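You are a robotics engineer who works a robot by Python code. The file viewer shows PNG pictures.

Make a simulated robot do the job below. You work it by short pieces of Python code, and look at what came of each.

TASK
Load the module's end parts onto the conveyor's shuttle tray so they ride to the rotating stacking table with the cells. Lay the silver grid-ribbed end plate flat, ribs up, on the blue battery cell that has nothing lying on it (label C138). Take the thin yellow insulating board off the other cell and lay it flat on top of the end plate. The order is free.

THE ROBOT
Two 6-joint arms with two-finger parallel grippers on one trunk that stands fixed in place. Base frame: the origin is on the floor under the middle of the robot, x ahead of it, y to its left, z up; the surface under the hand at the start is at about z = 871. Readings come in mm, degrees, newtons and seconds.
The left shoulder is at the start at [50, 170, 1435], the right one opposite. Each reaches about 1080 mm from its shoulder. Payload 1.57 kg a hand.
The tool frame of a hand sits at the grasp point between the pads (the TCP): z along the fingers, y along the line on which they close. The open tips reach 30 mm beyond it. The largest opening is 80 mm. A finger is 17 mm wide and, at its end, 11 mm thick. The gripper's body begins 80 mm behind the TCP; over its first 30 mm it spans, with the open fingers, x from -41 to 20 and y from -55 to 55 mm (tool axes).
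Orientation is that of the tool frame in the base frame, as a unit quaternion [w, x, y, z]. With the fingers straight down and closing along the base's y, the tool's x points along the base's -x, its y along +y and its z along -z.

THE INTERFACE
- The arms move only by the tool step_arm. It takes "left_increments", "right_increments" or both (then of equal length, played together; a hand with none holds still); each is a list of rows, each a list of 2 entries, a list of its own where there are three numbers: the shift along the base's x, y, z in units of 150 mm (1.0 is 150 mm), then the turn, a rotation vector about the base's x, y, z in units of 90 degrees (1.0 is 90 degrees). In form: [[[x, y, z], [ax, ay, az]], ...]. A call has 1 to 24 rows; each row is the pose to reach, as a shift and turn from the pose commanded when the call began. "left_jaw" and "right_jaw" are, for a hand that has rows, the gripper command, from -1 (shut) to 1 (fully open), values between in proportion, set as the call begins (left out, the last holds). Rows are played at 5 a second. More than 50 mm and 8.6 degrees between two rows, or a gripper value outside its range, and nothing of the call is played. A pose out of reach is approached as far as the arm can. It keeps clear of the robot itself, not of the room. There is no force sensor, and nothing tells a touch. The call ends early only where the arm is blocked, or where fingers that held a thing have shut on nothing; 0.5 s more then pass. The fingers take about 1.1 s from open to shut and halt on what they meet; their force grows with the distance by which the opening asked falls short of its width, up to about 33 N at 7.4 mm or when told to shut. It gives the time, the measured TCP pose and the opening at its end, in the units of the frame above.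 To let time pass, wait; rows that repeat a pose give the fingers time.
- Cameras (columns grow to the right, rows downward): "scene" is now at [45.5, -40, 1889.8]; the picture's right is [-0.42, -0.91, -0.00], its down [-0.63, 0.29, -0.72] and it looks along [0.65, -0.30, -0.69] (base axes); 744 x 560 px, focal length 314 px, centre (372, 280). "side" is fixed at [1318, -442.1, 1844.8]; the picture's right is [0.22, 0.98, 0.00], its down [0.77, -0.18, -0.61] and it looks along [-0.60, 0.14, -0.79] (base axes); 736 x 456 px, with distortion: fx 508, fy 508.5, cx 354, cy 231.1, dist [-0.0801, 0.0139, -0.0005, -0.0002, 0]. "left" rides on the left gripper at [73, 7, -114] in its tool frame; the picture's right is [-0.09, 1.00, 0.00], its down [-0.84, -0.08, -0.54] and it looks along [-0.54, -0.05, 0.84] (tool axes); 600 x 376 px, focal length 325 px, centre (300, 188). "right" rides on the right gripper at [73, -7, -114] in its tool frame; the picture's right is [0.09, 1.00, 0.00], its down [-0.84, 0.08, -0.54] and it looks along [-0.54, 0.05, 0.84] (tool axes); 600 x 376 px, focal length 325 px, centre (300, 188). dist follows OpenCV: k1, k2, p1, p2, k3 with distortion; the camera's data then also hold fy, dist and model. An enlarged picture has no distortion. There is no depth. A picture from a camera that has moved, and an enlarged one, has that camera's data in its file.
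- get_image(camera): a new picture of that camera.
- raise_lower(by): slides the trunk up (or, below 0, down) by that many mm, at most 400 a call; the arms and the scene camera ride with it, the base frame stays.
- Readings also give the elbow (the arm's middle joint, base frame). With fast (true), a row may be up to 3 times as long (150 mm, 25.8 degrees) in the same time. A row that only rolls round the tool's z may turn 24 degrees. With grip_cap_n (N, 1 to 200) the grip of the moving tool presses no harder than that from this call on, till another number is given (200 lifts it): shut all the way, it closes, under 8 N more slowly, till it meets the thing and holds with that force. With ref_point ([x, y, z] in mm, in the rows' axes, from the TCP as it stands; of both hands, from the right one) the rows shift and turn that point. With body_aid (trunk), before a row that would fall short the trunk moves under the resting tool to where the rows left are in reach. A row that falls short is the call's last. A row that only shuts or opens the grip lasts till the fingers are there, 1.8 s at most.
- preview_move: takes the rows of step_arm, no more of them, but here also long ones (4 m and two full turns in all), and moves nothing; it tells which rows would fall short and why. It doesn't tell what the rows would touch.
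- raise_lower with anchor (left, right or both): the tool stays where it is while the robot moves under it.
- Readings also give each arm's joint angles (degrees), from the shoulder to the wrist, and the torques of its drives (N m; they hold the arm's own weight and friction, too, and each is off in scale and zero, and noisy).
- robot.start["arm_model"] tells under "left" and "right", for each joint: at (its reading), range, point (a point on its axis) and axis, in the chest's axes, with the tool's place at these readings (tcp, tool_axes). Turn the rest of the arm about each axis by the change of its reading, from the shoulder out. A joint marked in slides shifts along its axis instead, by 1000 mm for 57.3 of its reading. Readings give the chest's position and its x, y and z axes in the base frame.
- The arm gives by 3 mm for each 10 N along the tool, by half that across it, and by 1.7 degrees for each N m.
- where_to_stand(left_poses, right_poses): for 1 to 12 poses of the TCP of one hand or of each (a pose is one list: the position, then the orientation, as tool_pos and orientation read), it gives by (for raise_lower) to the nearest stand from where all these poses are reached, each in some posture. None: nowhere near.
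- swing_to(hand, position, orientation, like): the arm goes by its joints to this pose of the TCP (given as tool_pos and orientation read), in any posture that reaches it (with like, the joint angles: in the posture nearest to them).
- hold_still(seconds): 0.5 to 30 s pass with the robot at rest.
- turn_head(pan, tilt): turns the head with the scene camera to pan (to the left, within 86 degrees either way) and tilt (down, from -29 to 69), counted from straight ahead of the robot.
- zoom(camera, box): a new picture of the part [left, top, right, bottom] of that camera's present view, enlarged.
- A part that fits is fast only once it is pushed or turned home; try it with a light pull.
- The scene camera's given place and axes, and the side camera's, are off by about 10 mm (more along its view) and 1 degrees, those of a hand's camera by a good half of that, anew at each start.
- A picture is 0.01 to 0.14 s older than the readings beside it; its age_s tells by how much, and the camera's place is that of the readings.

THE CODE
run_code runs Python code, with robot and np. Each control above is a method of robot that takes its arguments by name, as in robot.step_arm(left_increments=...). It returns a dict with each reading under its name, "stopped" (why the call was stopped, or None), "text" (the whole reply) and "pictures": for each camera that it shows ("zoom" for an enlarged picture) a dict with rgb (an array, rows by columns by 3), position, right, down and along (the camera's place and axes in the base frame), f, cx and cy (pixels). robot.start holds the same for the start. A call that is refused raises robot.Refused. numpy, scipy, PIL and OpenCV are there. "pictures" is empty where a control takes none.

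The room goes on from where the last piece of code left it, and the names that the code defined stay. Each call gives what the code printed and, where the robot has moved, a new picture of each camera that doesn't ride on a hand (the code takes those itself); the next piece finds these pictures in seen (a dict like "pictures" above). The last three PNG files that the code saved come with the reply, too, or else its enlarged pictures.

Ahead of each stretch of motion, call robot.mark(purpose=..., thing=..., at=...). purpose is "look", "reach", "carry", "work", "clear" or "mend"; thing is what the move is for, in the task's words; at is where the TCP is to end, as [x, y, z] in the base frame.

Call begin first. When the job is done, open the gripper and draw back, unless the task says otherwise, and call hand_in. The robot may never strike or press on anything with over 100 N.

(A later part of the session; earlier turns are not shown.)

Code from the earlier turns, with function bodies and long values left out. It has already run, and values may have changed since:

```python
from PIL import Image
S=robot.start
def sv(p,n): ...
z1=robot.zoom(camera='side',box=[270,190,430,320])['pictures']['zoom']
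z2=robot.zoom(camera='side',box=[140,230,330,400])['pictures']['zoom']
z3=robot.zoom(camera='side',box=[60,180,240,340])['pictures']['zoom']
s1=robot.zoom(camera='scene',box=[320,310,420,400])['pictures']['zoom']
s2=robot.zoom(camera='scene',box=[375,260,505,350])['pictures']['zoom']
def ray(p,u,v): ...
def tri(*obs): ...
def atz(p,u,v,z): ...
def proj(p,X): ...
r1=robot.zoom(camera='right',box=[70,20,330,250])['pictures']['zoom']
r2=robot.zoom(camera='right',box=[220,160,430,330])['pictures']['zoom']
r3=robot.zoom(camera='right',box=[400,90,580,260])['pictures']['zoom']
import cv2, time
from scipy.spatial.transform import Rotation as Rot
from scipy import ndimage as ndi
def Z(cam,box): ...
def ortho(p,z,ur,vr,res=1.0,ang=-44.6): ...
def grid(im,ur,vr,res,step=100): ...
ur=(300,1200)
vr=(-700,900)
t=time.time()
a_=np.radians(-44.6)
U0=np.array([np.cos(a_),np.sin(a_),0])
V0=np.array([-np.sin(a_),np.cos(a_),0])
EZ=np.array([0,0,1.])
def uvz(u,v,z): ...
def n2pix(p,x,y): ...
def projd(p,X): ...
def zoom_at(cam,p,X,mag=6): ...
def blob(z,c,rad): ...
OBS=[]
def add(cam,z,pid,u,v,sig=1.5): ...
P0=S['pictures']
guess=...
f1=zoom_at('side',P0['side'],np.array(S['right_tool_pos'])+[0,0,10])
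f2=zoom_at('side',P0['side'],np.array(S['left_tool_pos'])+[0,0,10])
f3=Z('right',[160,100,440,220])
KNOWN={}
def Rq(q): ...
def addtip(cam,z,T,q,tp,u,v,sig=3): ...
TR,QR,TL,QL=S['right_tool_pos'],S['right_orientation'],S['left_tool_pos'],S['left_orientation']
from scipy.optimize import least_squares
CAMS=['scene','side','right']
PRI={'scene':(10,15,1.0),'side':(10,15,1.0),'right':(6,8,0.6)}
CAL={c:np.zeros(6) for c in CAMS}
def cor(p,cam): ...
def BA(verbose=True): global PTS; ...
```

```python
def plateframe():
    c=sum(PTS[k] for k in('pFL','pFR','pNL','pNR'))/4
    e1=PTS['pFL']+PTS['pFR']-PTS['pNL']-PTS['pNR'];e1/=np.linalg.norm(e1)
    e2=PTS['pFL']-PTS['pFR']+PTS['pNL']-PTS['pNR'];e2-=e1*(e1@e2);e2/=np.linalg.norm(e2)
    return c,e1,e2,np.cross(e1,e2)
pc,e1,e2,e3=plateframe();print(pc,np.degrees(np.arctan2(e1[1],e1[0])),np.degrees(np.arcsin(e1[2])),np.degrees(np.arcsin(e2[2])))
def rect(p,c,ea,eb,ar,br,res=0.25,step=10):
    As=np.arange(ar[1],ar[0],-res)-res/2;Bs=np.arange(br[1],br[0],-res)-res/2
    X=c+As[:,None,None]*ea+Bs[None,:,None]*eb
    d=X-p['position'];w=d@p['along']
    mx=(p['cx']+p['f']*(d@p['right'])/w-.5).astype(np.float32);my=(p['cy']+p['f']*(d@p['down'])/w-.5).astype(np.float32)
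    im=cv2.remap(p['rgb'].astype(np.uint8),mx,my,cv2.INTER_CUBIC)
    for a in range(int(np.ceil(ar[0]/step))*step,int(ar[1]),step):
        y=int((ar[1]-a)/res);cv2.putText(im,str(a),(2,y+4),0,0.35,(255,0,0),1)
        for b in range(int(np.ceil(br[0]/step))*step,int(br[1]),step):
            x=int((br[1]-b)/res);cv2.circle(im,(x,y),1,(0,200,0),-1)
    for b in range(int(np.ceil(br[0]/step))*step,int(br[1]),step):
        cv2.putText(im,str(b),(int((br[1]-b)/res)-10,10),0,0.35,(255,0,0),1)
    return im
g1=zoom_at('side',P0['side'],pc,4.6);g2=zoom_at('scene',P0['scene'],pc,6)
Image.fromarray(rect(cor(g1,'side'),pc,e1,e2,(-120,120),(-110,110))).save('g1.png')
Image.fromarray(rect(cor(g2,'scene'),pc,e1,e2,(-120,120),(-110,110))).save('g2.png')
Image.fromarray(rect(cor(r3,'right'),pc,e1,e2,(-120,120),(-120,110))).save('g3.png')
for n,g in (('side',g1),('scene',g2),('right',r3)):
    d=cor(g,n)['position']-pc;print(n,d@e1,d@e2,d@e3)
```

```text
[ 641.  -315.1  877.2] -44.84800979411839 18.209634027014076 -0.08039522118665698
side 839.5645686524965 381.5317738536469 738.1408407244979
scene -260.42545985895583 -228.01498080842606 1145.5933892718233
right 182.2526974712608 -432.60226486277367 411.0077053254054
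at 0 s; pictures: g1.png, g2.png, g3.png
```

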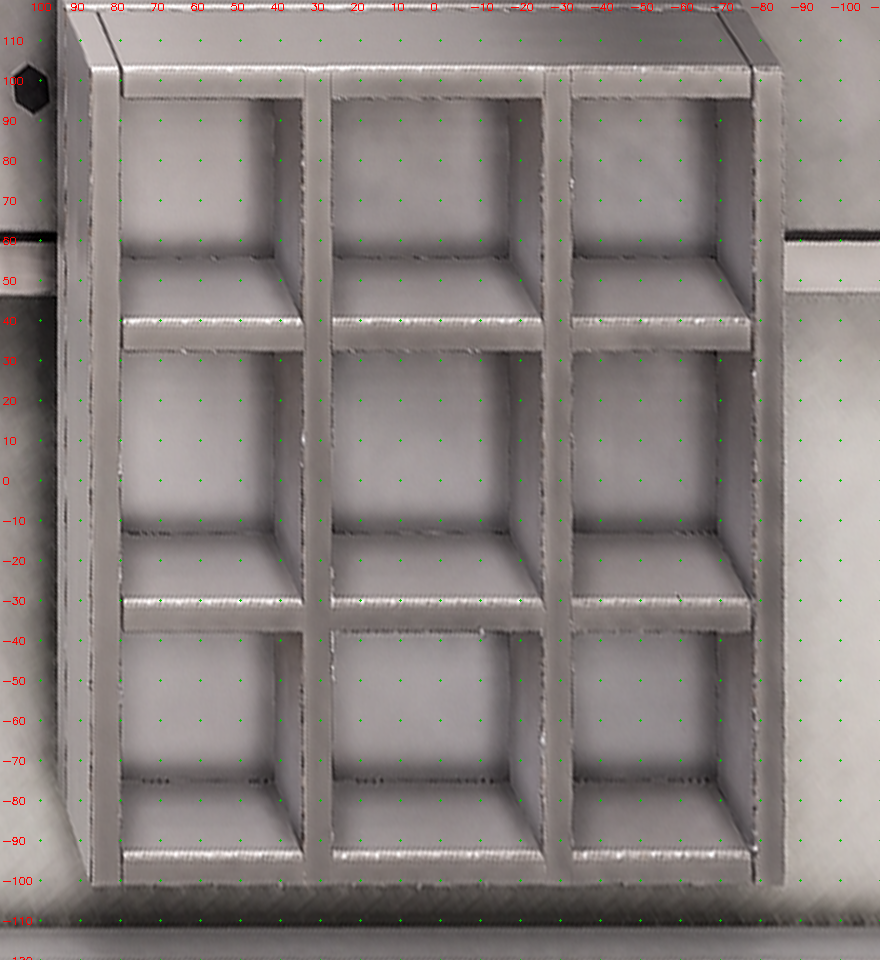

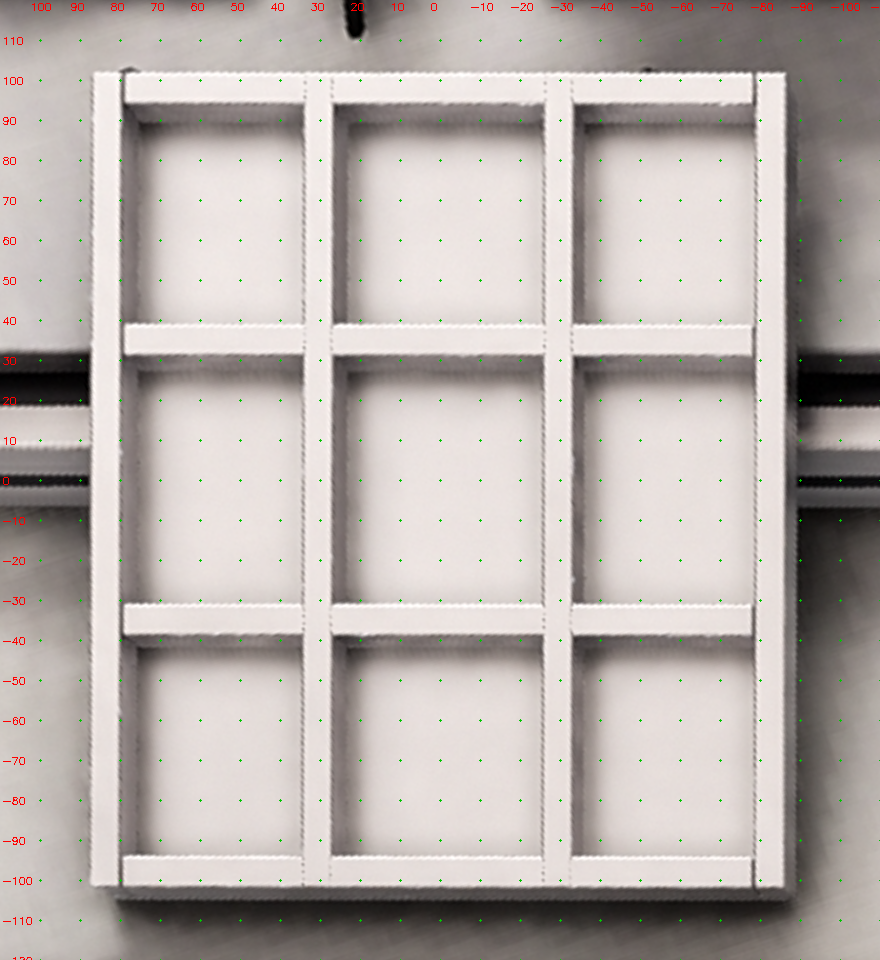

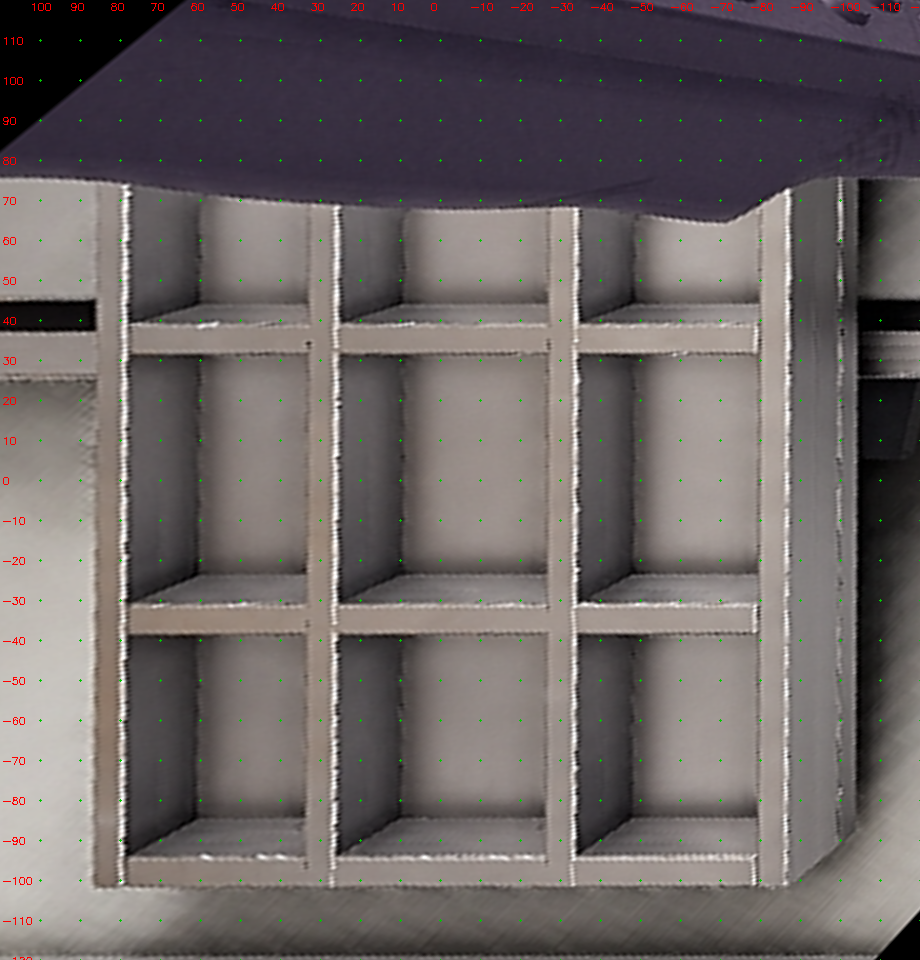

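```python
from scipy.spatial.transform import Slerp
LAST=S
RD=np.diag([-1.,1,-1])
CMD={'right':[np.array(S['right_tool_pos'],float),Rq(S['right_orientation'])],'left':[np.array(S['left_tool_pos'],float),Rq(S['left_orientation'])]}
def ease(n):
    t=np.arange(1,n+1)/n
    return t if n<3 else 0.35*t+0.65*(0.5-0.5*np.cos(np.pi*t))
def path(h,xy,R,n):
    p0,R0=CMD[h];rv=Rot.from_matrix(R@R0.T).as_rotvec();out=[]
    for s in ease(n):
        Rs=Rot.from_rotvec(rv*s).as_matrix()@R0
        p=np.r_[p0[:2]+(np.array(xy[:2])-p0[:2])*s,p0[2]+220*(Rs[2,2]-R0[2,2])]
        out.append((p,Rs))
    return out
def rows(h,poses):
    p0,R0=CMD[h]
    return [[((p-p0)/150).tolist(),(Rot.from_matrix(R@R0.T).as_rotvec()/(np.pi/2)).tolist()] for p,R in poses]
def steps(h,poses):
    L=[tuple(CMD[h])]+list(poses)
    return max(np.linalg.norm(a[0]-b[0]) for a,b in zip(L,L[1:])),max(np.degrees(Rot.from_matrix(a[1]@b[1].T).magnitude()) for a,b in zip(L,L[1:]))
def rep(r):
    global LAST
    LAST=r
    print('stopped',r['stopped'],'t',r.get('clock'))
    for k in ('right_tool_pos','right_orientation','right_width','right_joint angles','right_joint torques','left_tool_pos','chest position'): print(' ',k,r.get(k))
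    print('  cmd',CMD['right'][0],'rot err',np.degrees(Rot.from_matrix(Rq(r['right_orientation'])@CMD['right'][1].T).as_rotvec()))
def play(right=None,left=None,**kw):
    if right: kw['right_increments']=rows('right',right)
    if left: kw['left_increments']=rows('left',left)
    r=robot.step_arm(**kw)
    if right: CMD['right']=[right[-1][0].copy(),right[-1][1].copy()]
    if left: CMD['left']=[left[-1][0].copy(),left[-1][1].copy()]
    rep(r);return r
def trunk(by):
    r=robot.raise_lower(by=float(by))
    for h in CMD: CMD[h][0]=CMD[h][0]+[0,0,by]
    rep(r);return r
e2h=np.array([e2[0],e2[1],0]);e2h/=np.linalg.norm(e2h);e1h=e1-e2h*(e1@e2h);e1h/=np.linalg.norm(e1h);e3h=np.cross(e1h,e2h)
RG=np.array([-e1h,e2h,-e3h]).T
G=pc+0.4*e1h+0.3*e2h+16.5*e3h
pr=path('right',G,RG,12);pl=path('left',[540,170],CMD['left'][1],12)
print(G,steps('right',pr),steps('left',pl))
pv=robot.preview_move(right_increments=rows('right',pr),left_increments=rows('left',pl))['text'];print(pv)
if pv.startswith('every row'):
    robot.mark(purpose='reach',thing='silver grid-ribbed end plate',at=G.tolist())
    play(pr,pl)
    h1=robot.get_image(camera='right')['pictures']['right'];sv(h1,'h1.png')
    h1z=zoom_at('right',h1,pc,2.2);sv(h1z,'h1z.png')
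    l1=robot.get_image(camera='left')['pictures']['left'];sv(l1,'l1.png')
```

```text
[ 637.8 -311.5  893. ] (np.float64(44.08705764851593), np.float64(5.455974752155302)) (np.float64(28.751269277620487), np.float64(0.0))
every row is in reach
stopped None t 3.4
  right_tool_pos [637.8, -312.8, 1225.7]
  right_orientation [0.147, 0.376, 0.913, -0.063]
  right_width 79.8
  right_joint angles [9.7, 0.0, 4.1, 4.3, -11.0, -75.2, 36.5]
  right_joint torques [0.53, -0.01, -0.11, -0.12, -0.14, 0.22, -0.06]
  left_tool_pos [541.0, 172.2, 1214.8]
  chest position [-0.6, -0.7, 1435.1]
  cmd [ 637.8 -311.5 1224.1] rot err [-0.3  0.   0.1]
at 3 s; pictures: scene, side, h1.png, h1z.png, l1.png
```

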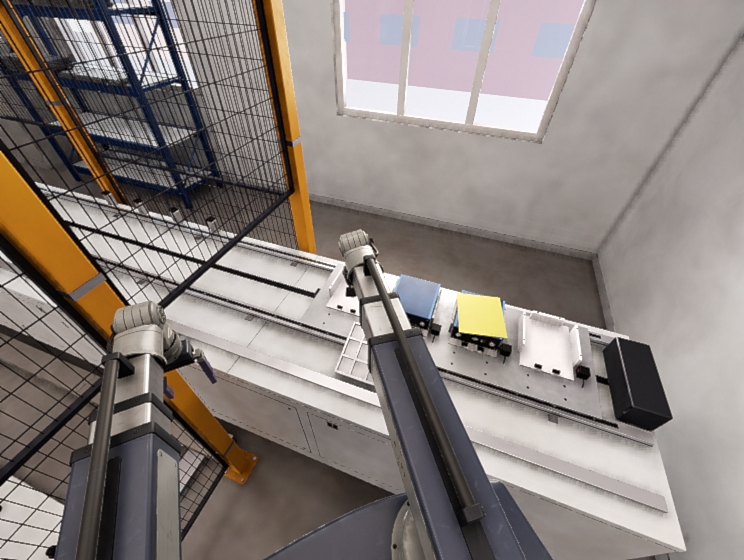

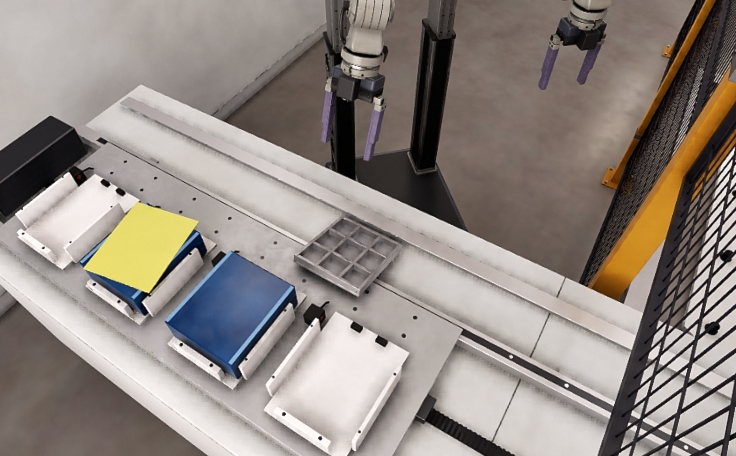

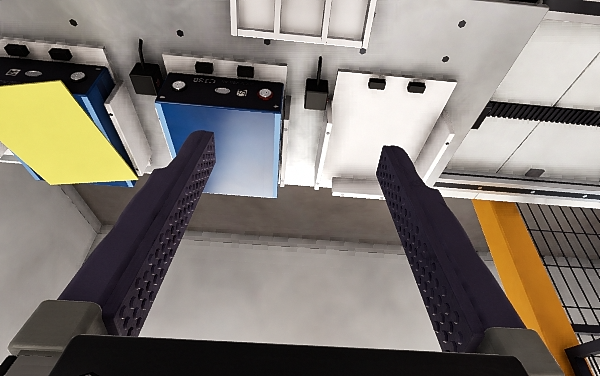

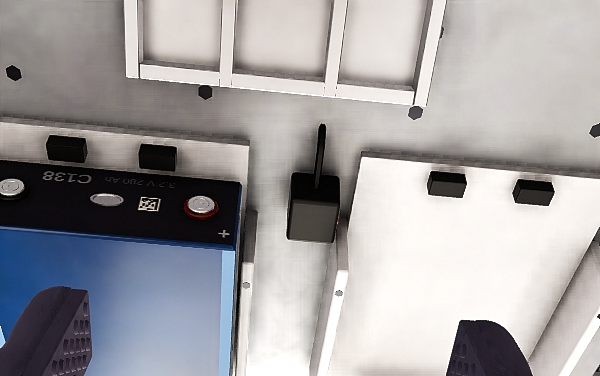

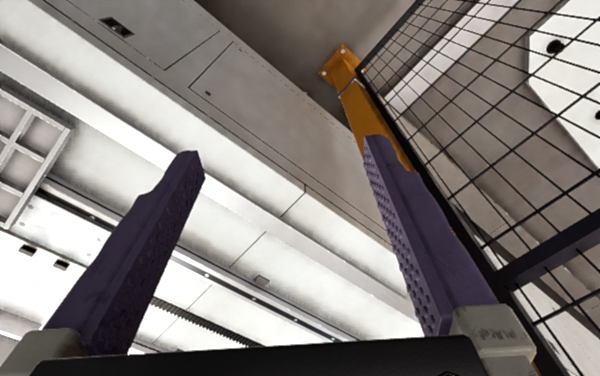

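```python
def screwguess(k):
    if k in PTS: return PTS[k]
    vs=[435.8,315.8,180.3,60.3,-82.6,-202.6,-346.5,-466.5];v=vs[int(k[1])]
    return uvz((799.2 if k[0]=='A' else 749.2)+v*0.0053,v,PTS['A3'][2])
def addscrews(cam,p,ks):
    H,W=p['rgb'].shape[:2]
    for k in ks:
        X=screwguess(k);c=projd(cor(p,cam),X)
        if not(4<c[0]<W-4 and 4<c[1]<H-4): continue
        z=zoom_at(cam,cor(p,cam),X,6 if cam!='right' else 4);c=proj(cor(z,cam),X);b=blob(z,c,40)
        if b and b[0]<14: add(cam,z,k,*b[1],sig=1.0);print(k,b[1]-c,b[2])
addscrews('right',h1,['A0','B0','A1','A2','A3','A4'])
sc1=seen['scene'];addscrews('scene',sc1,['A5','B5','A6','B6'])
add('right',h1z,'pFR',127,77,2);add('right',h1z,'pFL',427,106,2)
bc=sum(PTS[k] for k in ('bFL','bFR','bNL','bNR'))/4
b1=zoom_at('scene',cor(sc1,'scene'),bc+[0,0,-20],6);sv(b1,'b1.png')
print([(k,proj(cor(b1,'scene'),PTS[k])) for k in ('bFL','bFR','bNL','bNR')])
T=np.array(LAST['right_tool_pos']);Rr=Rq(LAST['right_orientation'])
f4=zoom_at('side',cor(P0['side'],'side'),T,6);sv(f4,'f4.png')
print([(dx,dy,proj(cor(f4,'side'),T+Rr@[dx,dy,30])) for dy in (-40,40) for dx in (-8.3,8.3)])
b2=zoom_at('right',cor(h1,'right'),bc,2.8);sv(b2,'b2.png')
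print([(k,proj(cor(b2,'right'),PTS[k])) for k in ('bFL','bFR','bNL','bNR')])
```

```text
A0 [-1.5  6.8] 515
B0 [-1.6  7.7] 661
A1 [-1.6  7.1] 522
A3 [0.5 7.4] 574
A4 [0.2 6.9] 607
A5 [0.4 0.6] 154
B5 [0.2 0.1] 168
A6 [-0.5 -0.1] 169
B6 [-1.1 -0.3] 184
[('bFL', array([236.8, 133.4])), ('bFR', array([494.9, 163. ])), ('bNL', array([252.3, 368.6])), ('bNR', array([542.4, 404.4]))]
[(-8.3, -40, array([230.6, 277.9])), (8.3, -40, array([259.8, 260.8])), (-8.3, 40, array([450.5, 374. ])), (8.3, 40, array([477.6, 355.1]))]
[('bFL', array([387.9, 294.5])), ('bFR', array([140.8, 308.9])), ('bNL', array([166.9,  15.9])), ('bNR', array([-156.2,   48.8]))]
at 3 s; pictures: b1.png, f4.png, b2.png
```

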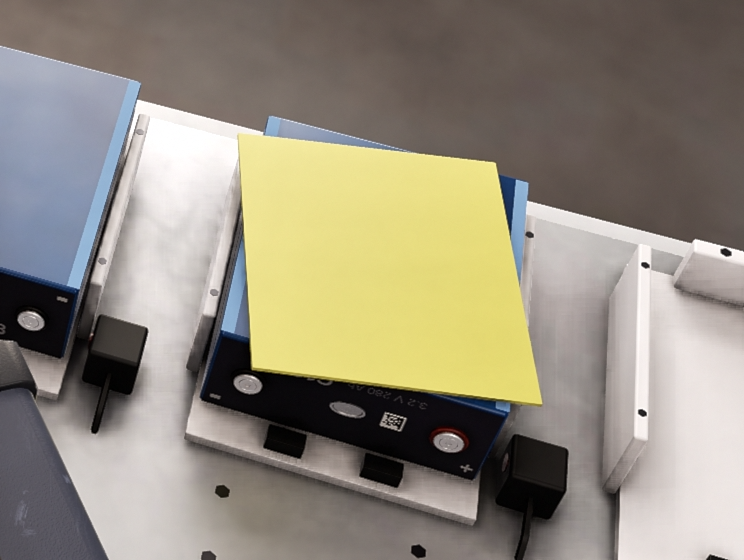

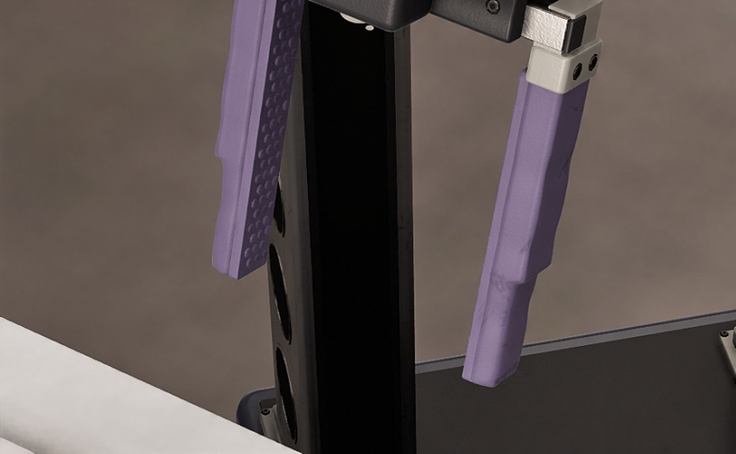

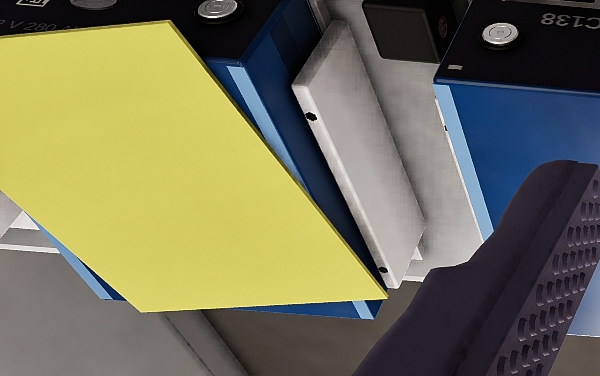

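```python
addtip('side',f4,LAST['right_tool_pos'],LAST['right_orientation'],(-8.3,-40,30),237,279,4)
addtip('side',f4,LAST['right_tool_pos'],LAST['right_orientation'],(-8.3,40,30),463,377,4)
for k,a in [('bFL',(237,134)),('bFR',(495,163)),('bNL',(251,368)),('bNR',(542,403))]: add('scene',b1,k,*a)
for k,a in [('bFL',(386,299)),('bFR',(140,313)),('bNL',(166,23))]: add('right',b2,k,*a)
def BA(verbose=True):
    global PTS,POSE
    ids=sorted({o['pid'] for o in OBS if o['pid'] not in KNOWN})
    ids=[i for i in ids if sum(o['pid']==i for o in OBS)>1]
    X0=[]
    for i in ids:
        A=np.zeros((3,3));b=np.zeros(3)
        for o in OBS:
            if o['pid']==i:
                d=o['R']@np.r_[o['xy'],1];d/=np.linalg.norm(d);M=np.eye(3)-np.outer(d,d);A+=M;b+=M@o['pos']
        X0.append(PTS.get(i,np.linalg.solve(A+1e-9*np.eye(3),b)))
    ob=[o for o in OBS if o['pid'] in KNOWN or o['pid'] in ids]
    key=lambda o:(o['cam'],)+tuple(np.round(o['pos'],1))
    free=lambda o:o['cam']!='side' and o['pid'] not in KNOWN
    pk=sorted({key(o) for o in ob if free(o)});pi={k:i for i,k in enumerate(pk)}
    ix={k:i for i,k in enumerate(ids)};n0=6*len(CAMS);nc=n0+6*len(pk)
    groups=[[i for i in ids if i[0] in 'AB'],[i for i in ids if i[0]=='c'],[i for i in ids if i[0]=='b'],[i for i in ids if i[0]=='q']]
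    oR=np.array([o['R'] for o in ob]);oP=np.array([o['pos'] for o in ob]);oxy=np.array([o['xy'] for o in ob]);osg=np.array([o['sig'] for o in ob])
    oc=np.array([CAMS.index(o['cam']) for o in ob]);op=np.array([pi[key(o)] if free(o) else len(pk) for o in ob])
    kn=list(KNOWN);ox=np.array([ix[o['pid']] if o['pid'] in ix else len(ids)+kn.index(o['pid']) for o in ob]);KX=np.array([KNOWN[k] for k in kn])
    def res(x):
        C=x[:n0].reshape(-1,6);D=np.vstack([x[n0:nc].reshape(-1,6),np.zeros(6)]);X=x[nc:].reshape(-1,3)
        RC=Rot.from_rotvec(np.radians(C[:,3:])).as_matrix();RDm=Rot.from_rotvec(np.radians(D[:,3:])).as_matrix()
        d=np.vstack([X,KX])[ox]-oP-D[op,:3]
        d=np.einsum('nji,nj->ni',RDm[op],d);d=np.einsum('nji,nj->ni',oR,d)-C[oc,:3];d=np.einsum('nji,nj->ni',RC[oc],d)
        r=list(((d[:,:2]/d[:,2:]-oxy)/np.hypot(osg,0.3/d[:,2])[:,None]).ravel())
        for i,c in enumerate(CAMS):
            a,b,e=PRI[c];r+=list(C[i]/np.array([a,a,b,e,e,e]))
        r+=list((D[:-1]/np.array([.8,.8,.8,.1,.1,.1])).ravel())
        for g in groups:
            if len(g)>1:
                zz=X[[ix[i] for i in g],2];r+=list((zz-zz.mean())/0.3)
        return np.array(r)
    x0=np.r_[np.concatenate([CAL[c] for c in CAMS]),np.zeros(nc-n0),np.array(X0).ravel()]
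    s=least_squares(res,x0,loss='soft_l1',f_scale=2)
    cov=np.linalg.inv(s.jac.T@s.jac);sd=np.sqrt(np.diag(cov))
    for i,c in enumerate(CAMS):
        CAL[c]=s.x[6*i:6*i+6];print(c,np.round(CAL[c],2).tolist(),np.round(sd[6*i:6*i+6],2).tolist())
    POSE={k:s.x[n0+6*i:n0+6*i+6] for k,i in pi.items()}
    for k in POSE: print(k[0],np.array(k[1:]),np.round(POSE[k],2).tolist())
    PTS={k:s.x[nc:].reshape(-1,3)[i] for k,i in ix.items()}
    r=res(s.x);print('rms',np.sqrt((r**2).mean()))
    for j,o in enumerate(ob):
        e=np.linalg.norm(r[2*j:2*j+2])
        if e>2.5: print('  big',o['cam'],o['pid'],round(e,1))
    if verbose:
        for k,i in ix.items():
            if k[0] not in 'AB' or k=='A3': print(k,PTS[k],'uv',np.array([PTS[k]@U0,PTS[k]@V0]),'sd',sd[nc+3*i:nc+3*i+3])
BA()
pc,e1,e2,e3=plateframe();print(pc)
trunk(G[2]+40-CMD['right'][0][2])
h2=robot.get_image(camera='right')['pictures']['right'];sv(h2,'h2.png')
h2z=Z('right',[110,0,490,238]);sv(h2z,'h2z.png')
g4=zoom_at('side',cor(P0['side'],'side'),pc,5);sv(g4,'g4.png')
```

```text
scene [6.21, -1.63, 12.35, -0.23, 0.86, -0.46] [4.21, 5.13, 2.6, 0.25, 0.2, 0.14]
side [-7.69, -1.24, 5.92, -0.51, -0.49, 0.4] [3.08, 2.97, 1.12, 0.17, 0.15, 0.07]
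right [2.94, -2.02, 3.44, -0.58, -0.23, 0.28] [0.59, 0.71, 0.91, 0.22, 0.13, 0.13]
right [ 368.3 -655.7 1328.9] [0.11, -0.07, 0.65, 0.0, -0.06, -0.01]
right [ 557.6 -242.  1312.8] [-0.37, -0.2, -0.4, 0.02, 0.05, -0.01]
scene [  45.2  -39.  1889.8] [-0.01, -0.06, -0.03, -0.0, -0.01, -0.02]
scene [  45.5  -40.  1889.8] [0.02, 0.01, 0.02, -0.01, 0.02, 0.01]
rms 0.3500488552017289
A3 [ 611.9 -518.9  869.4] uv [800.1  60.2] sd [1.2 0.8 1.5]
bFL [ 705.2 -751.2  951.4] uv [1029.6  -39.7] sd [1.3 1.1 1.5]
bFR [ 611.3 -895.1  951.4] uv [1063.8 -208.1] sd [1.4 1.4 1.5]
bNL [ 538.7 -642.   951.4] uv [834.3 -78.9] sd [1.2 1.  1.5]
bNR [ 445.2 -786.1  951.4] uv [ 868.9 -247.2] sd [1.4 1.3 1.5]
cFL [ 897.7 -598.8  948.3] uv [1059.7  203.9] sd [1.5 1.3 1.7]
cFR [ 776.4 -720.6  948.3] uv [1058.8   32.1] sd [1.6 1.3 1.7]
cNL [ 757.  -457.7  948.4] uv [860.4 205.7] sd [1.5 1.1 1.7]
cNR [ 634.5 -578.9  948.3] uv [858.2  33.3] sd [1.4 1.1 1.7]
pFL [ 770.8 -323.3  910. ] uv [775.8 311.1] sd [1.2 1.  2. ]
pFR [ 649.3 -444.6  910.7] uv [774.5 139.3] sd [1.2 1.  2. ]
pNL [ 634.1 -186.9  847.3] uv [582.8 312.2] sd [1.5 1.2 2.3]
pNR [ 512.5 -308.6  846.6] uv [581.6 140.1] sd [1.5 1.2 2.2]
[ 641.7 -315.9  878.7]
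stopped None t 7.3
  right_tool_pos [638.1, -312.0, 935.2]
  right_orientation [0.147, 0.376, 0.913, -0.063]
  right_width 79.8
  right_joint angles [9.8, 0.0, 4.1, 4.3, -11.0, -75.2, 36.4]
  right_joint torques [0.0, -0.02, 0.2, 0.17, -0.22, 0.29, -0.01]
  left_tool_pos [539.9, 170.5, 923.0]
  chest position [0.4, 0.5, 1143.0]
  cmd [ 637.8 -311.5  933. ] rot err [-0.3  0.   0.1]
at 7 s; pictures: scene, side, h2.png, h2z.png, g4.png
```

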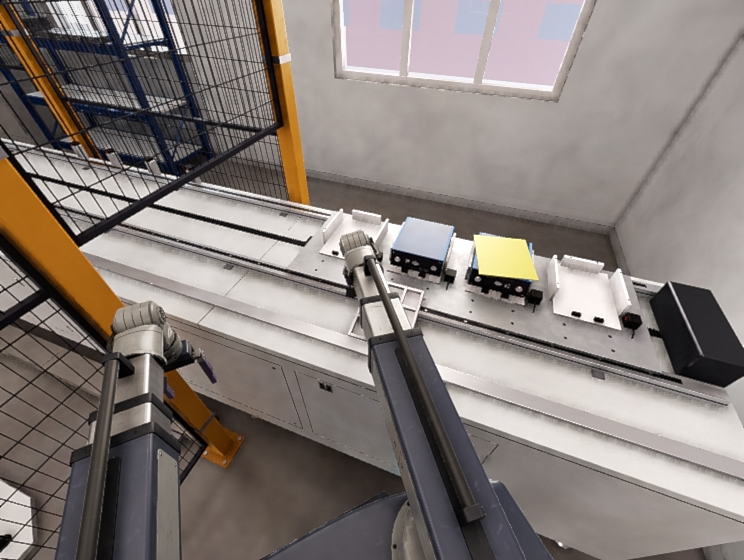

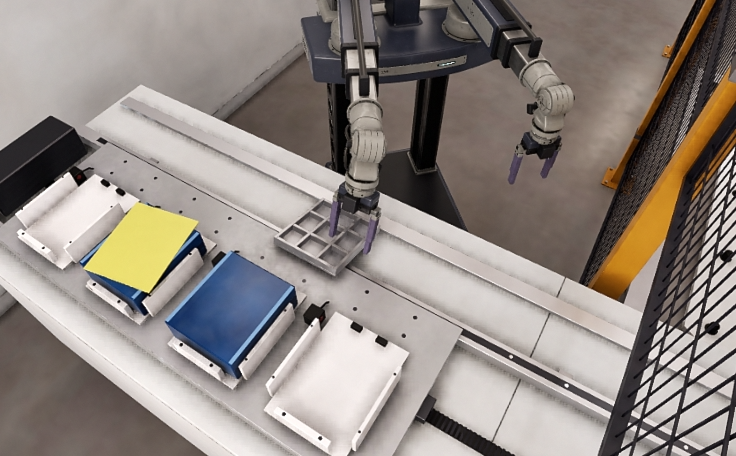

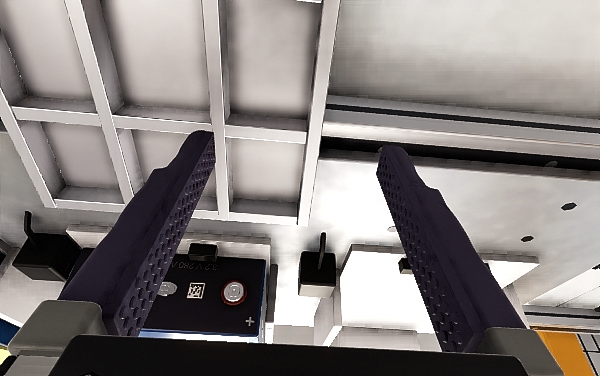

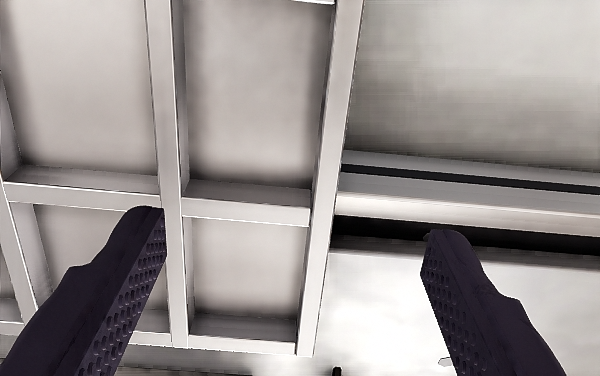

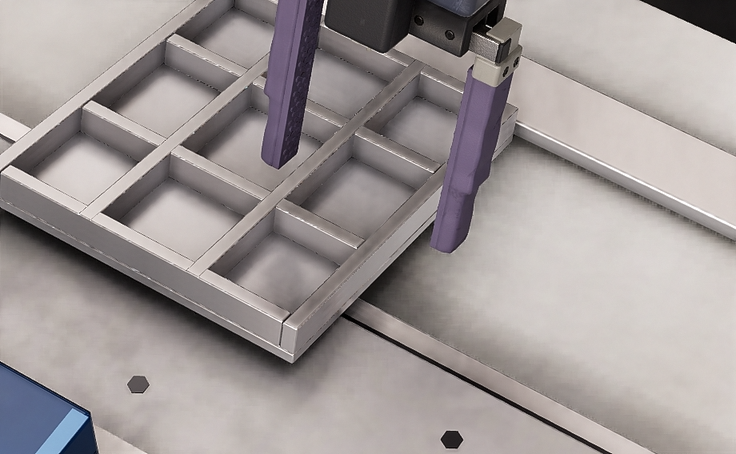

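```python
sc2=seen['scene'];sd2=seen['side']
pg=pc-70*e2h
g5=zoom_at('side',cor(P0['side'],'side'),pg,4.2)
g6=zoom_at('scene',cor(sc2,'scene'),pg,5)
Image.fromarray(rect(cor(g5,'side'),pg,e1h,e2h,(-130,130),(-120,120),0.3)).save('g1.png')
Image.fromarray(np.hstack([rect(cor(g6,'scene'),pg,e1h,e2h,(-130,130),(-120,120),0.3),rect(cor(h2,'right'),pg,e1h,e2h,(-130,130),(-120,120),0.3)])).save('g2.png')
df=np.abs(sd2['rgb'].astype(int)-P0['side']['rgb'].astype(int)).clip(0,85)*3
Image.fromarray(df.astype(np.uint8)).save('df.png')
```

```text
at 7 s; pictures: g1.png, g2.png, df.png
```

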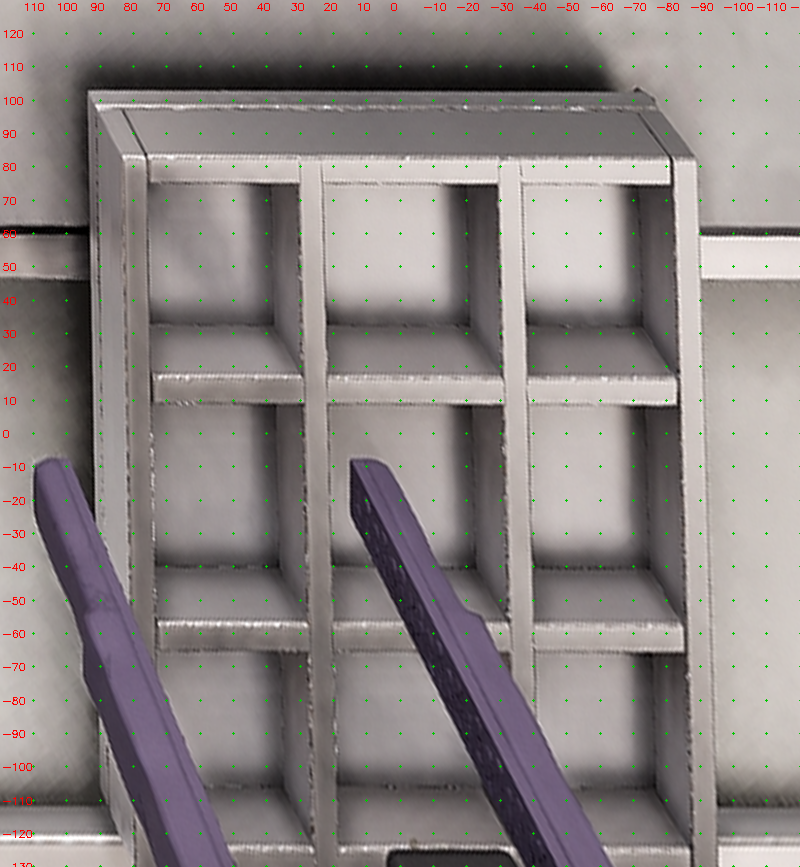

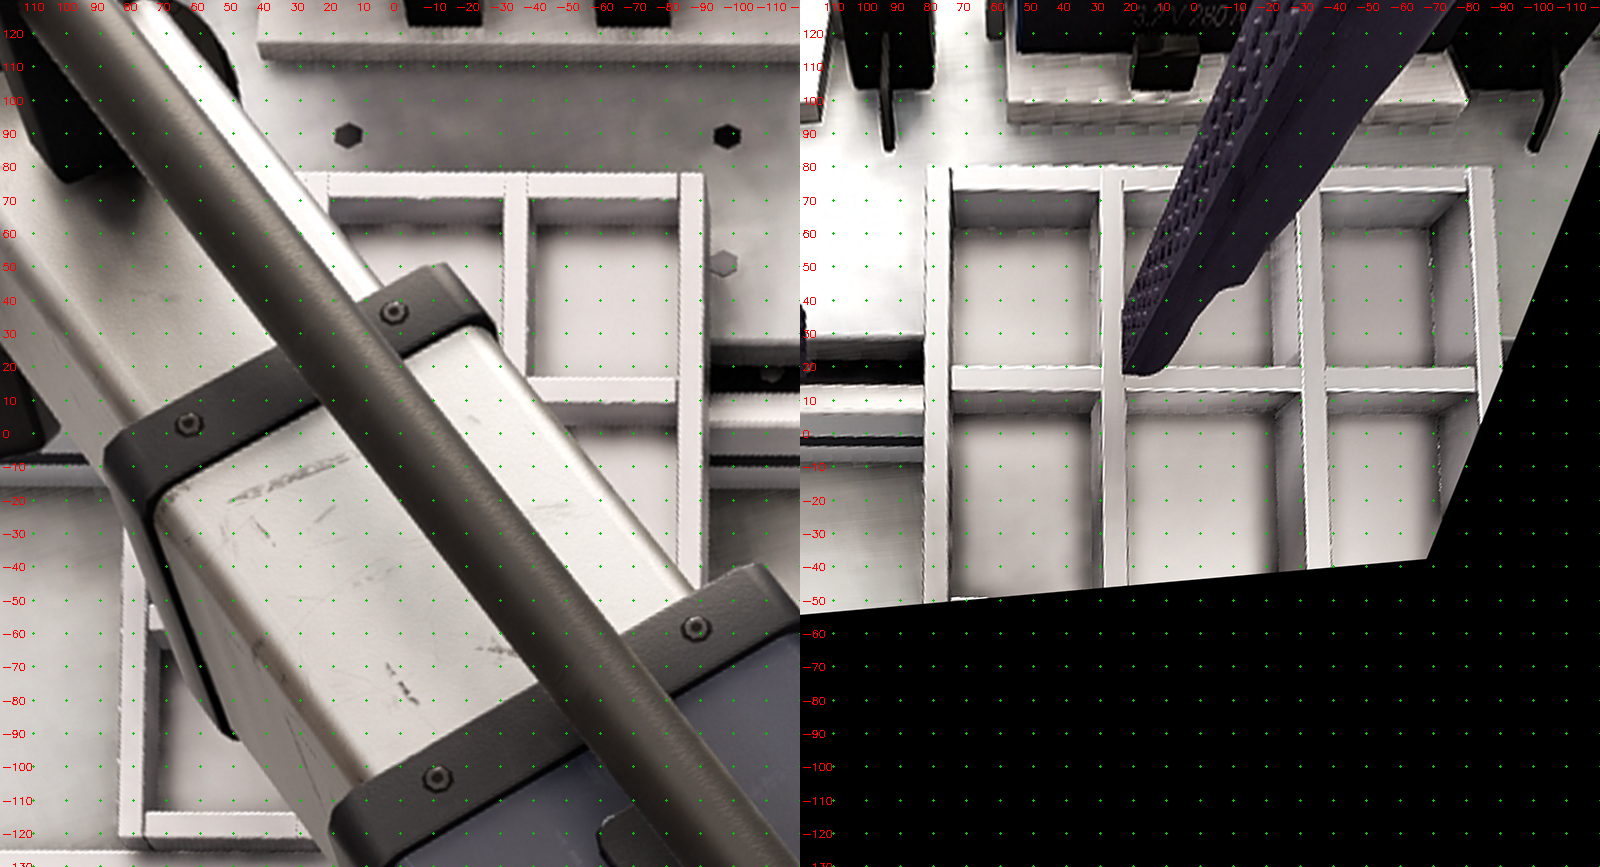

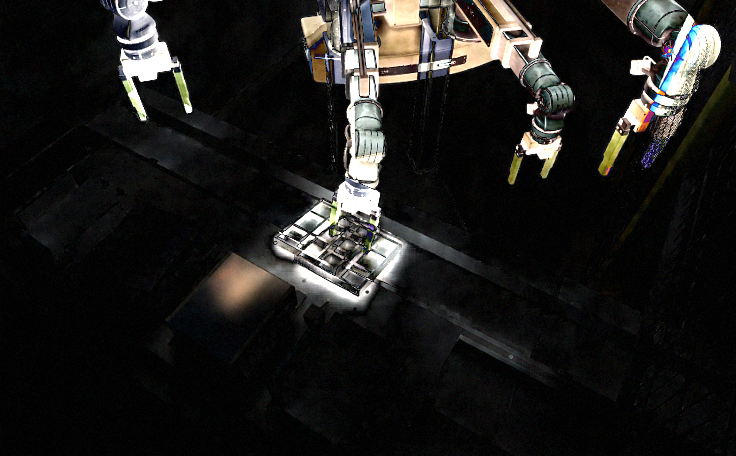

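```python
addscrews('right',h2,['A0','B0'])
addscrews('scene',sc2,['A0','B0','A2','A3','A4','B4','A5','A7','B7'])
addtip('side',g4,LAST['right_tool_pos'],LAST['right_orientation'],(-8.3,-40,30),278,170,3)
addtip('side',g4,LAST['right_tool_pos'],LAST['right_orientation'],(-8.3,40,30),431,245,3)
BA()
def corp(p,cam):
    k=(cam,)+tuple(np.round(np.array(p['position'],float),1));q=dict(p)
    if k in POSE:
        D=POSE[k];Rm=Rot.from_rotvec(np.radians(D[3:])).as_matrix();q['position']=p['position']+D[:3]
        for a in('right','down','along'): q[a]=Rm@p[a]
    return cor(q,cam)
pg=pc-73*e2h-22*e1h+3*e3h
t=np.radians(16.3);uh=np.cross(e2h,EZ);f1_=uh*np.cos(t)+EZ*np.sin(t)
g5=zoom_at('side',cor(P0['side'],'side'),pg,4.6)
Image.fromarray(rect(cor(g5,'side'),pg,f1_,e2h,(-125,125),(-110,110),0.25)).save('g1.png')
Image.fromarray(rect(corp(g6,'scene'),pg,f1_,e2h,(-125,125),(-110,110),0.25)).save('g2.png')
Image.fromarray(rect(corp(h2,'right'),pg,f1_,e2h,(-125,125),(-110,110),0.25)).save('g3.png')
```

```text
A0 [-6.1  8. ] 828
A0 [ 0.2 -0. ] 129
B0 [ 0.2 -0.1] 140
A2 [ 1.8 -0.6] 167
A3 [0.1 0.3] 172
A4 [0.3 0.6] 186
B4 [0.  0.8] 210
A5 [0.1 1.2] 196
A7 [-0.3  0.9] 246
B7 [-0.3  1.1] 278
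scene [5.21, -1.97, 13.23, -0.2, 0.91, -0.46] [3.17, 4.26, 1.95, 0.21, 0.16, 0.11]
side [-8.45, -1.16, 5.97, -0.5, -0.46, 0.43] [2.85, 2.68, 1.03, 0.15, 0.14, 0.06]
right [3.0, -2.27, 3.2, -0.67, -0.23, 0.28] [0.59, 0.67, 0.85, 0.2, 0.13, 0.12]
right [ 368.3 -655.7 1328.9] [0.24, -0.05, 0.74, 0.01, -0.08, -0.03]
right [ 557.6 -242.  1312.8] [-0.25, -0.39, -0.28, 0.01, 0.03, -0.04]
right [ 558.2 -243.9 1021.9] [-0.09, 0.56, -0.25, 0.02, 0.03, 0.05]
scene [  45.1  -38.9 1598.5] [0.02, 0.02, 0.1, -0.02, -0.0, 0.01]
scene [  45.2  -39.  1889.8] [-0.02, -0.05, -0.06, 0.01, -0.0, -0.02]
scene [  45.5  -40.  1889.8] [0.02, -0.02, -0.06, 0.01, 0.01, 0.0]
rms 0.34383731855950145
A3 [ 612.4 -519.   870.5] uv [800.4  60.5] sd [1.  0.7 1.2]
bFL [ 705.4 -751.1  952.4] uv [1029.7  -39.5] sd [1.2 1.  1.2]
bFR [ 611.5 -894.9  952.4] uv [1063.7 -207.8] sd [1.3 1.3 1.2]
bNL [ 539.  -641.8  952.4] uv [834.5 -78.5] sd [1.  0.9 1.2]
bNR [ 445.5 -785.7  952.4] uv [ 868.9 -246.6] sd [1.2 1.2 1.2]
cFL [ 897.9 -598.9  949.4] uv [1059.9  204. ] sd [1.5 1.2 1.4]
cFR [ 776.6 -720.5  949.4] uv [1058.9   32.3] sd [1.5 1.2 1.4]
cNL [ 757.3 -457.8  949.5] uv [860.7 205.8] sd [1.4 1.1 1.4]
cNR [ 634.8 -578.9  949.4] uv [858.4  33.6] sd [1.3 1.  1.4]
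pFL [ 771.2 -323.6  911. ] uv [776.3 311. ] sd [1.1 0.9 1.7]
pFR [ 649.7 -444.8  911.7] uv [774.9 139.5] sd [1.1 1.  1.8]
pNL [ 634.7 -187.3  848.5] uv [583.4 312.3] sd [1.3 1.1 2. ]
pNR [ 513.1 -308.9  847.7] uv [582.2 140.4] sd [1.3 1.1 1.9]
at 7 s; pictures: g1.png, g2.png, g3.png
```

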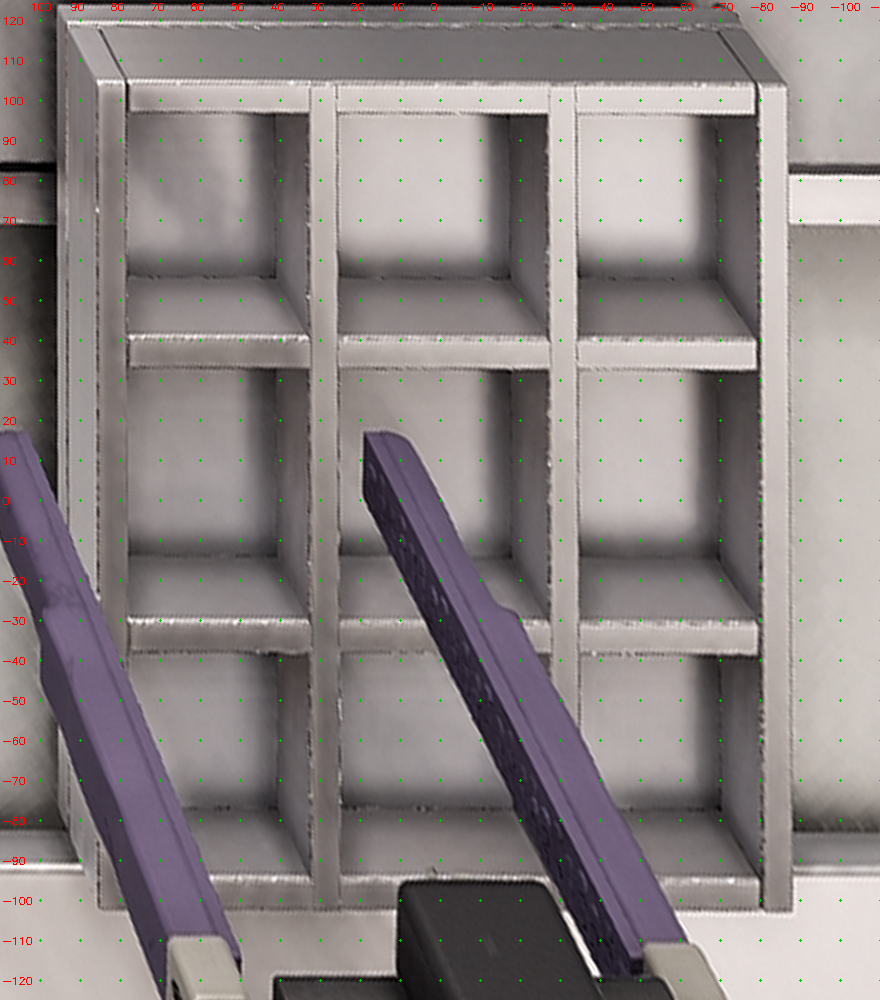

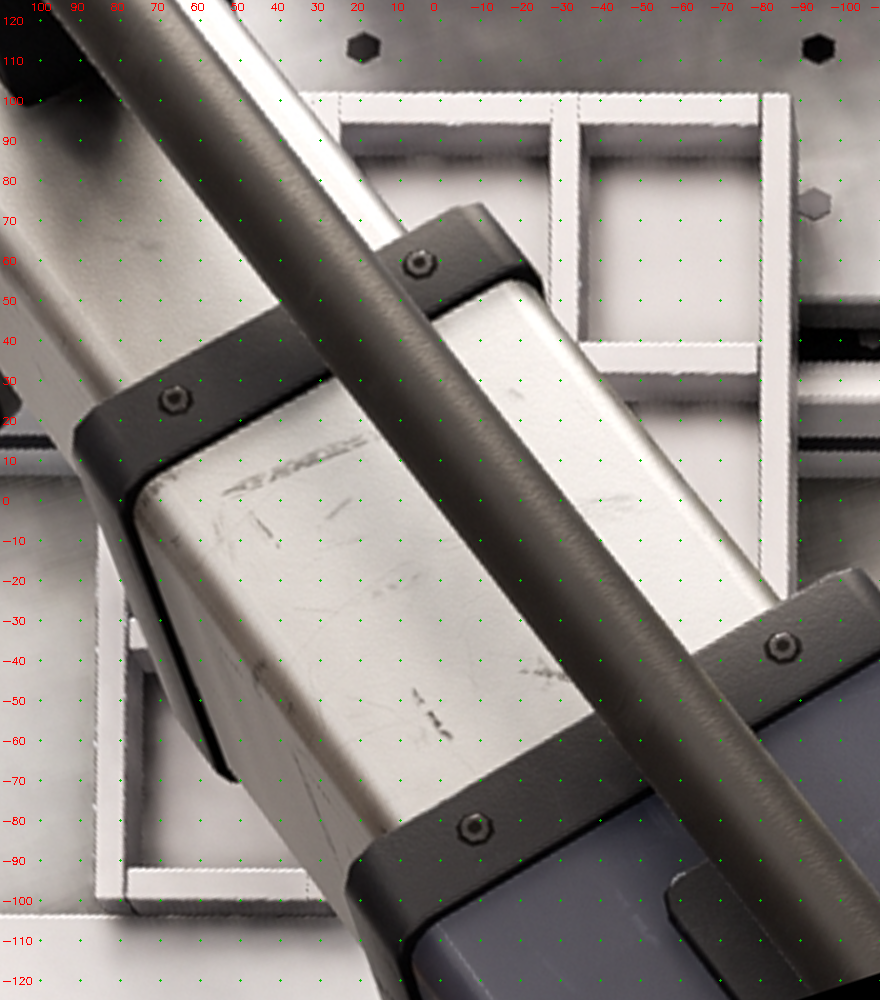

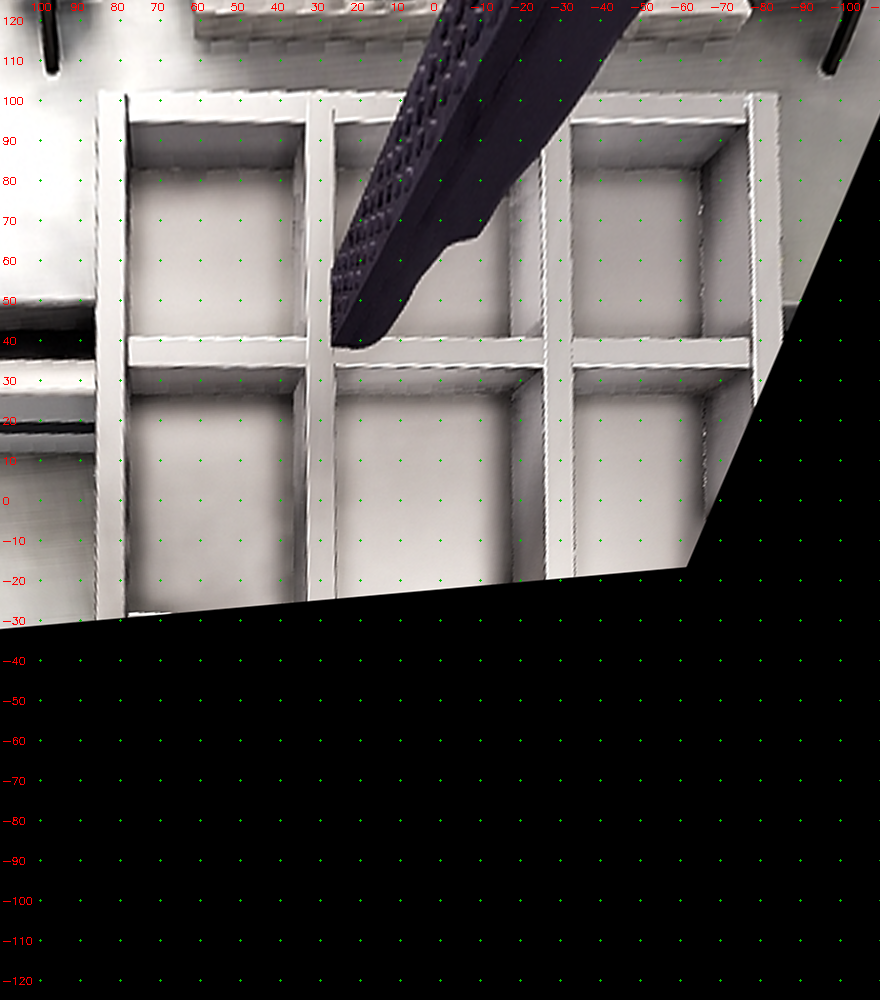

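```python
t=np.radians(15.7);e1h=uh*np.cos(t)+EZ*np.sin(t);e3h=np.cross(e1h,e2h)
pc=pg+1.2*e1h-0.7*e2h
RG=np.array([-e1h,e2h,-e3h]).T
G=pc+16.5*e3h
robot.mark(purpose='reach',thing='silver grid-ribbed end plate',at=G.tolist())
pr=path('right',G,RG,4);print(G,steps('right',pr))
play(pr)
h3=robot.get_image(camera='right')['pictures']['right'];sv(h3,'h3.png')
g5=zoom_at('side',cor(P0['side'],'side'),pc,4.6)
Image.fromarray(np.hstack([rect(cor(g5,'side'),pc,e1h,e2h,(-125,125),(-110,110),0.3),rect(cor(h3,'right'),pc,e1h,e2h,(-125,125),(-110,110),0.3)])).save('g1.png')
d=np.array(LAST['right_tool_pos'])-G;print(d@uh,d@e2h,d[2])
```

```text
[ 571.9 -350.3  890.8] (np.float64(24.29872594420767), np.float64(0.7963318049266952))
stopped None t 8.6
  right_tool_pos [571.0, -350.0, 932.4]
  right_orientation [0.127, 0.375, 0.917, -0.054]
  right_width 79.8
  right_joint angles [16.0, 0.0, 2.7, 2.9, -7.9, -76.2, 29.6]
  right_joint torques [-0.41, -0.02, 0.13, 0.13, -0.22, 0.13, 0.02]
  left_tool_pos [539.8, 170.5, 923.0]
  chest position [0.3, 0.5, 1143.0]
  cmd [ 571.9 -350.3  930.2] rot err [-0.3  0.   0.4]
-0.8693866695983921 -0.3771905338769859 41.553666088466116
at 9 s; pictures: scene, side, h3.png, g1.png
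```

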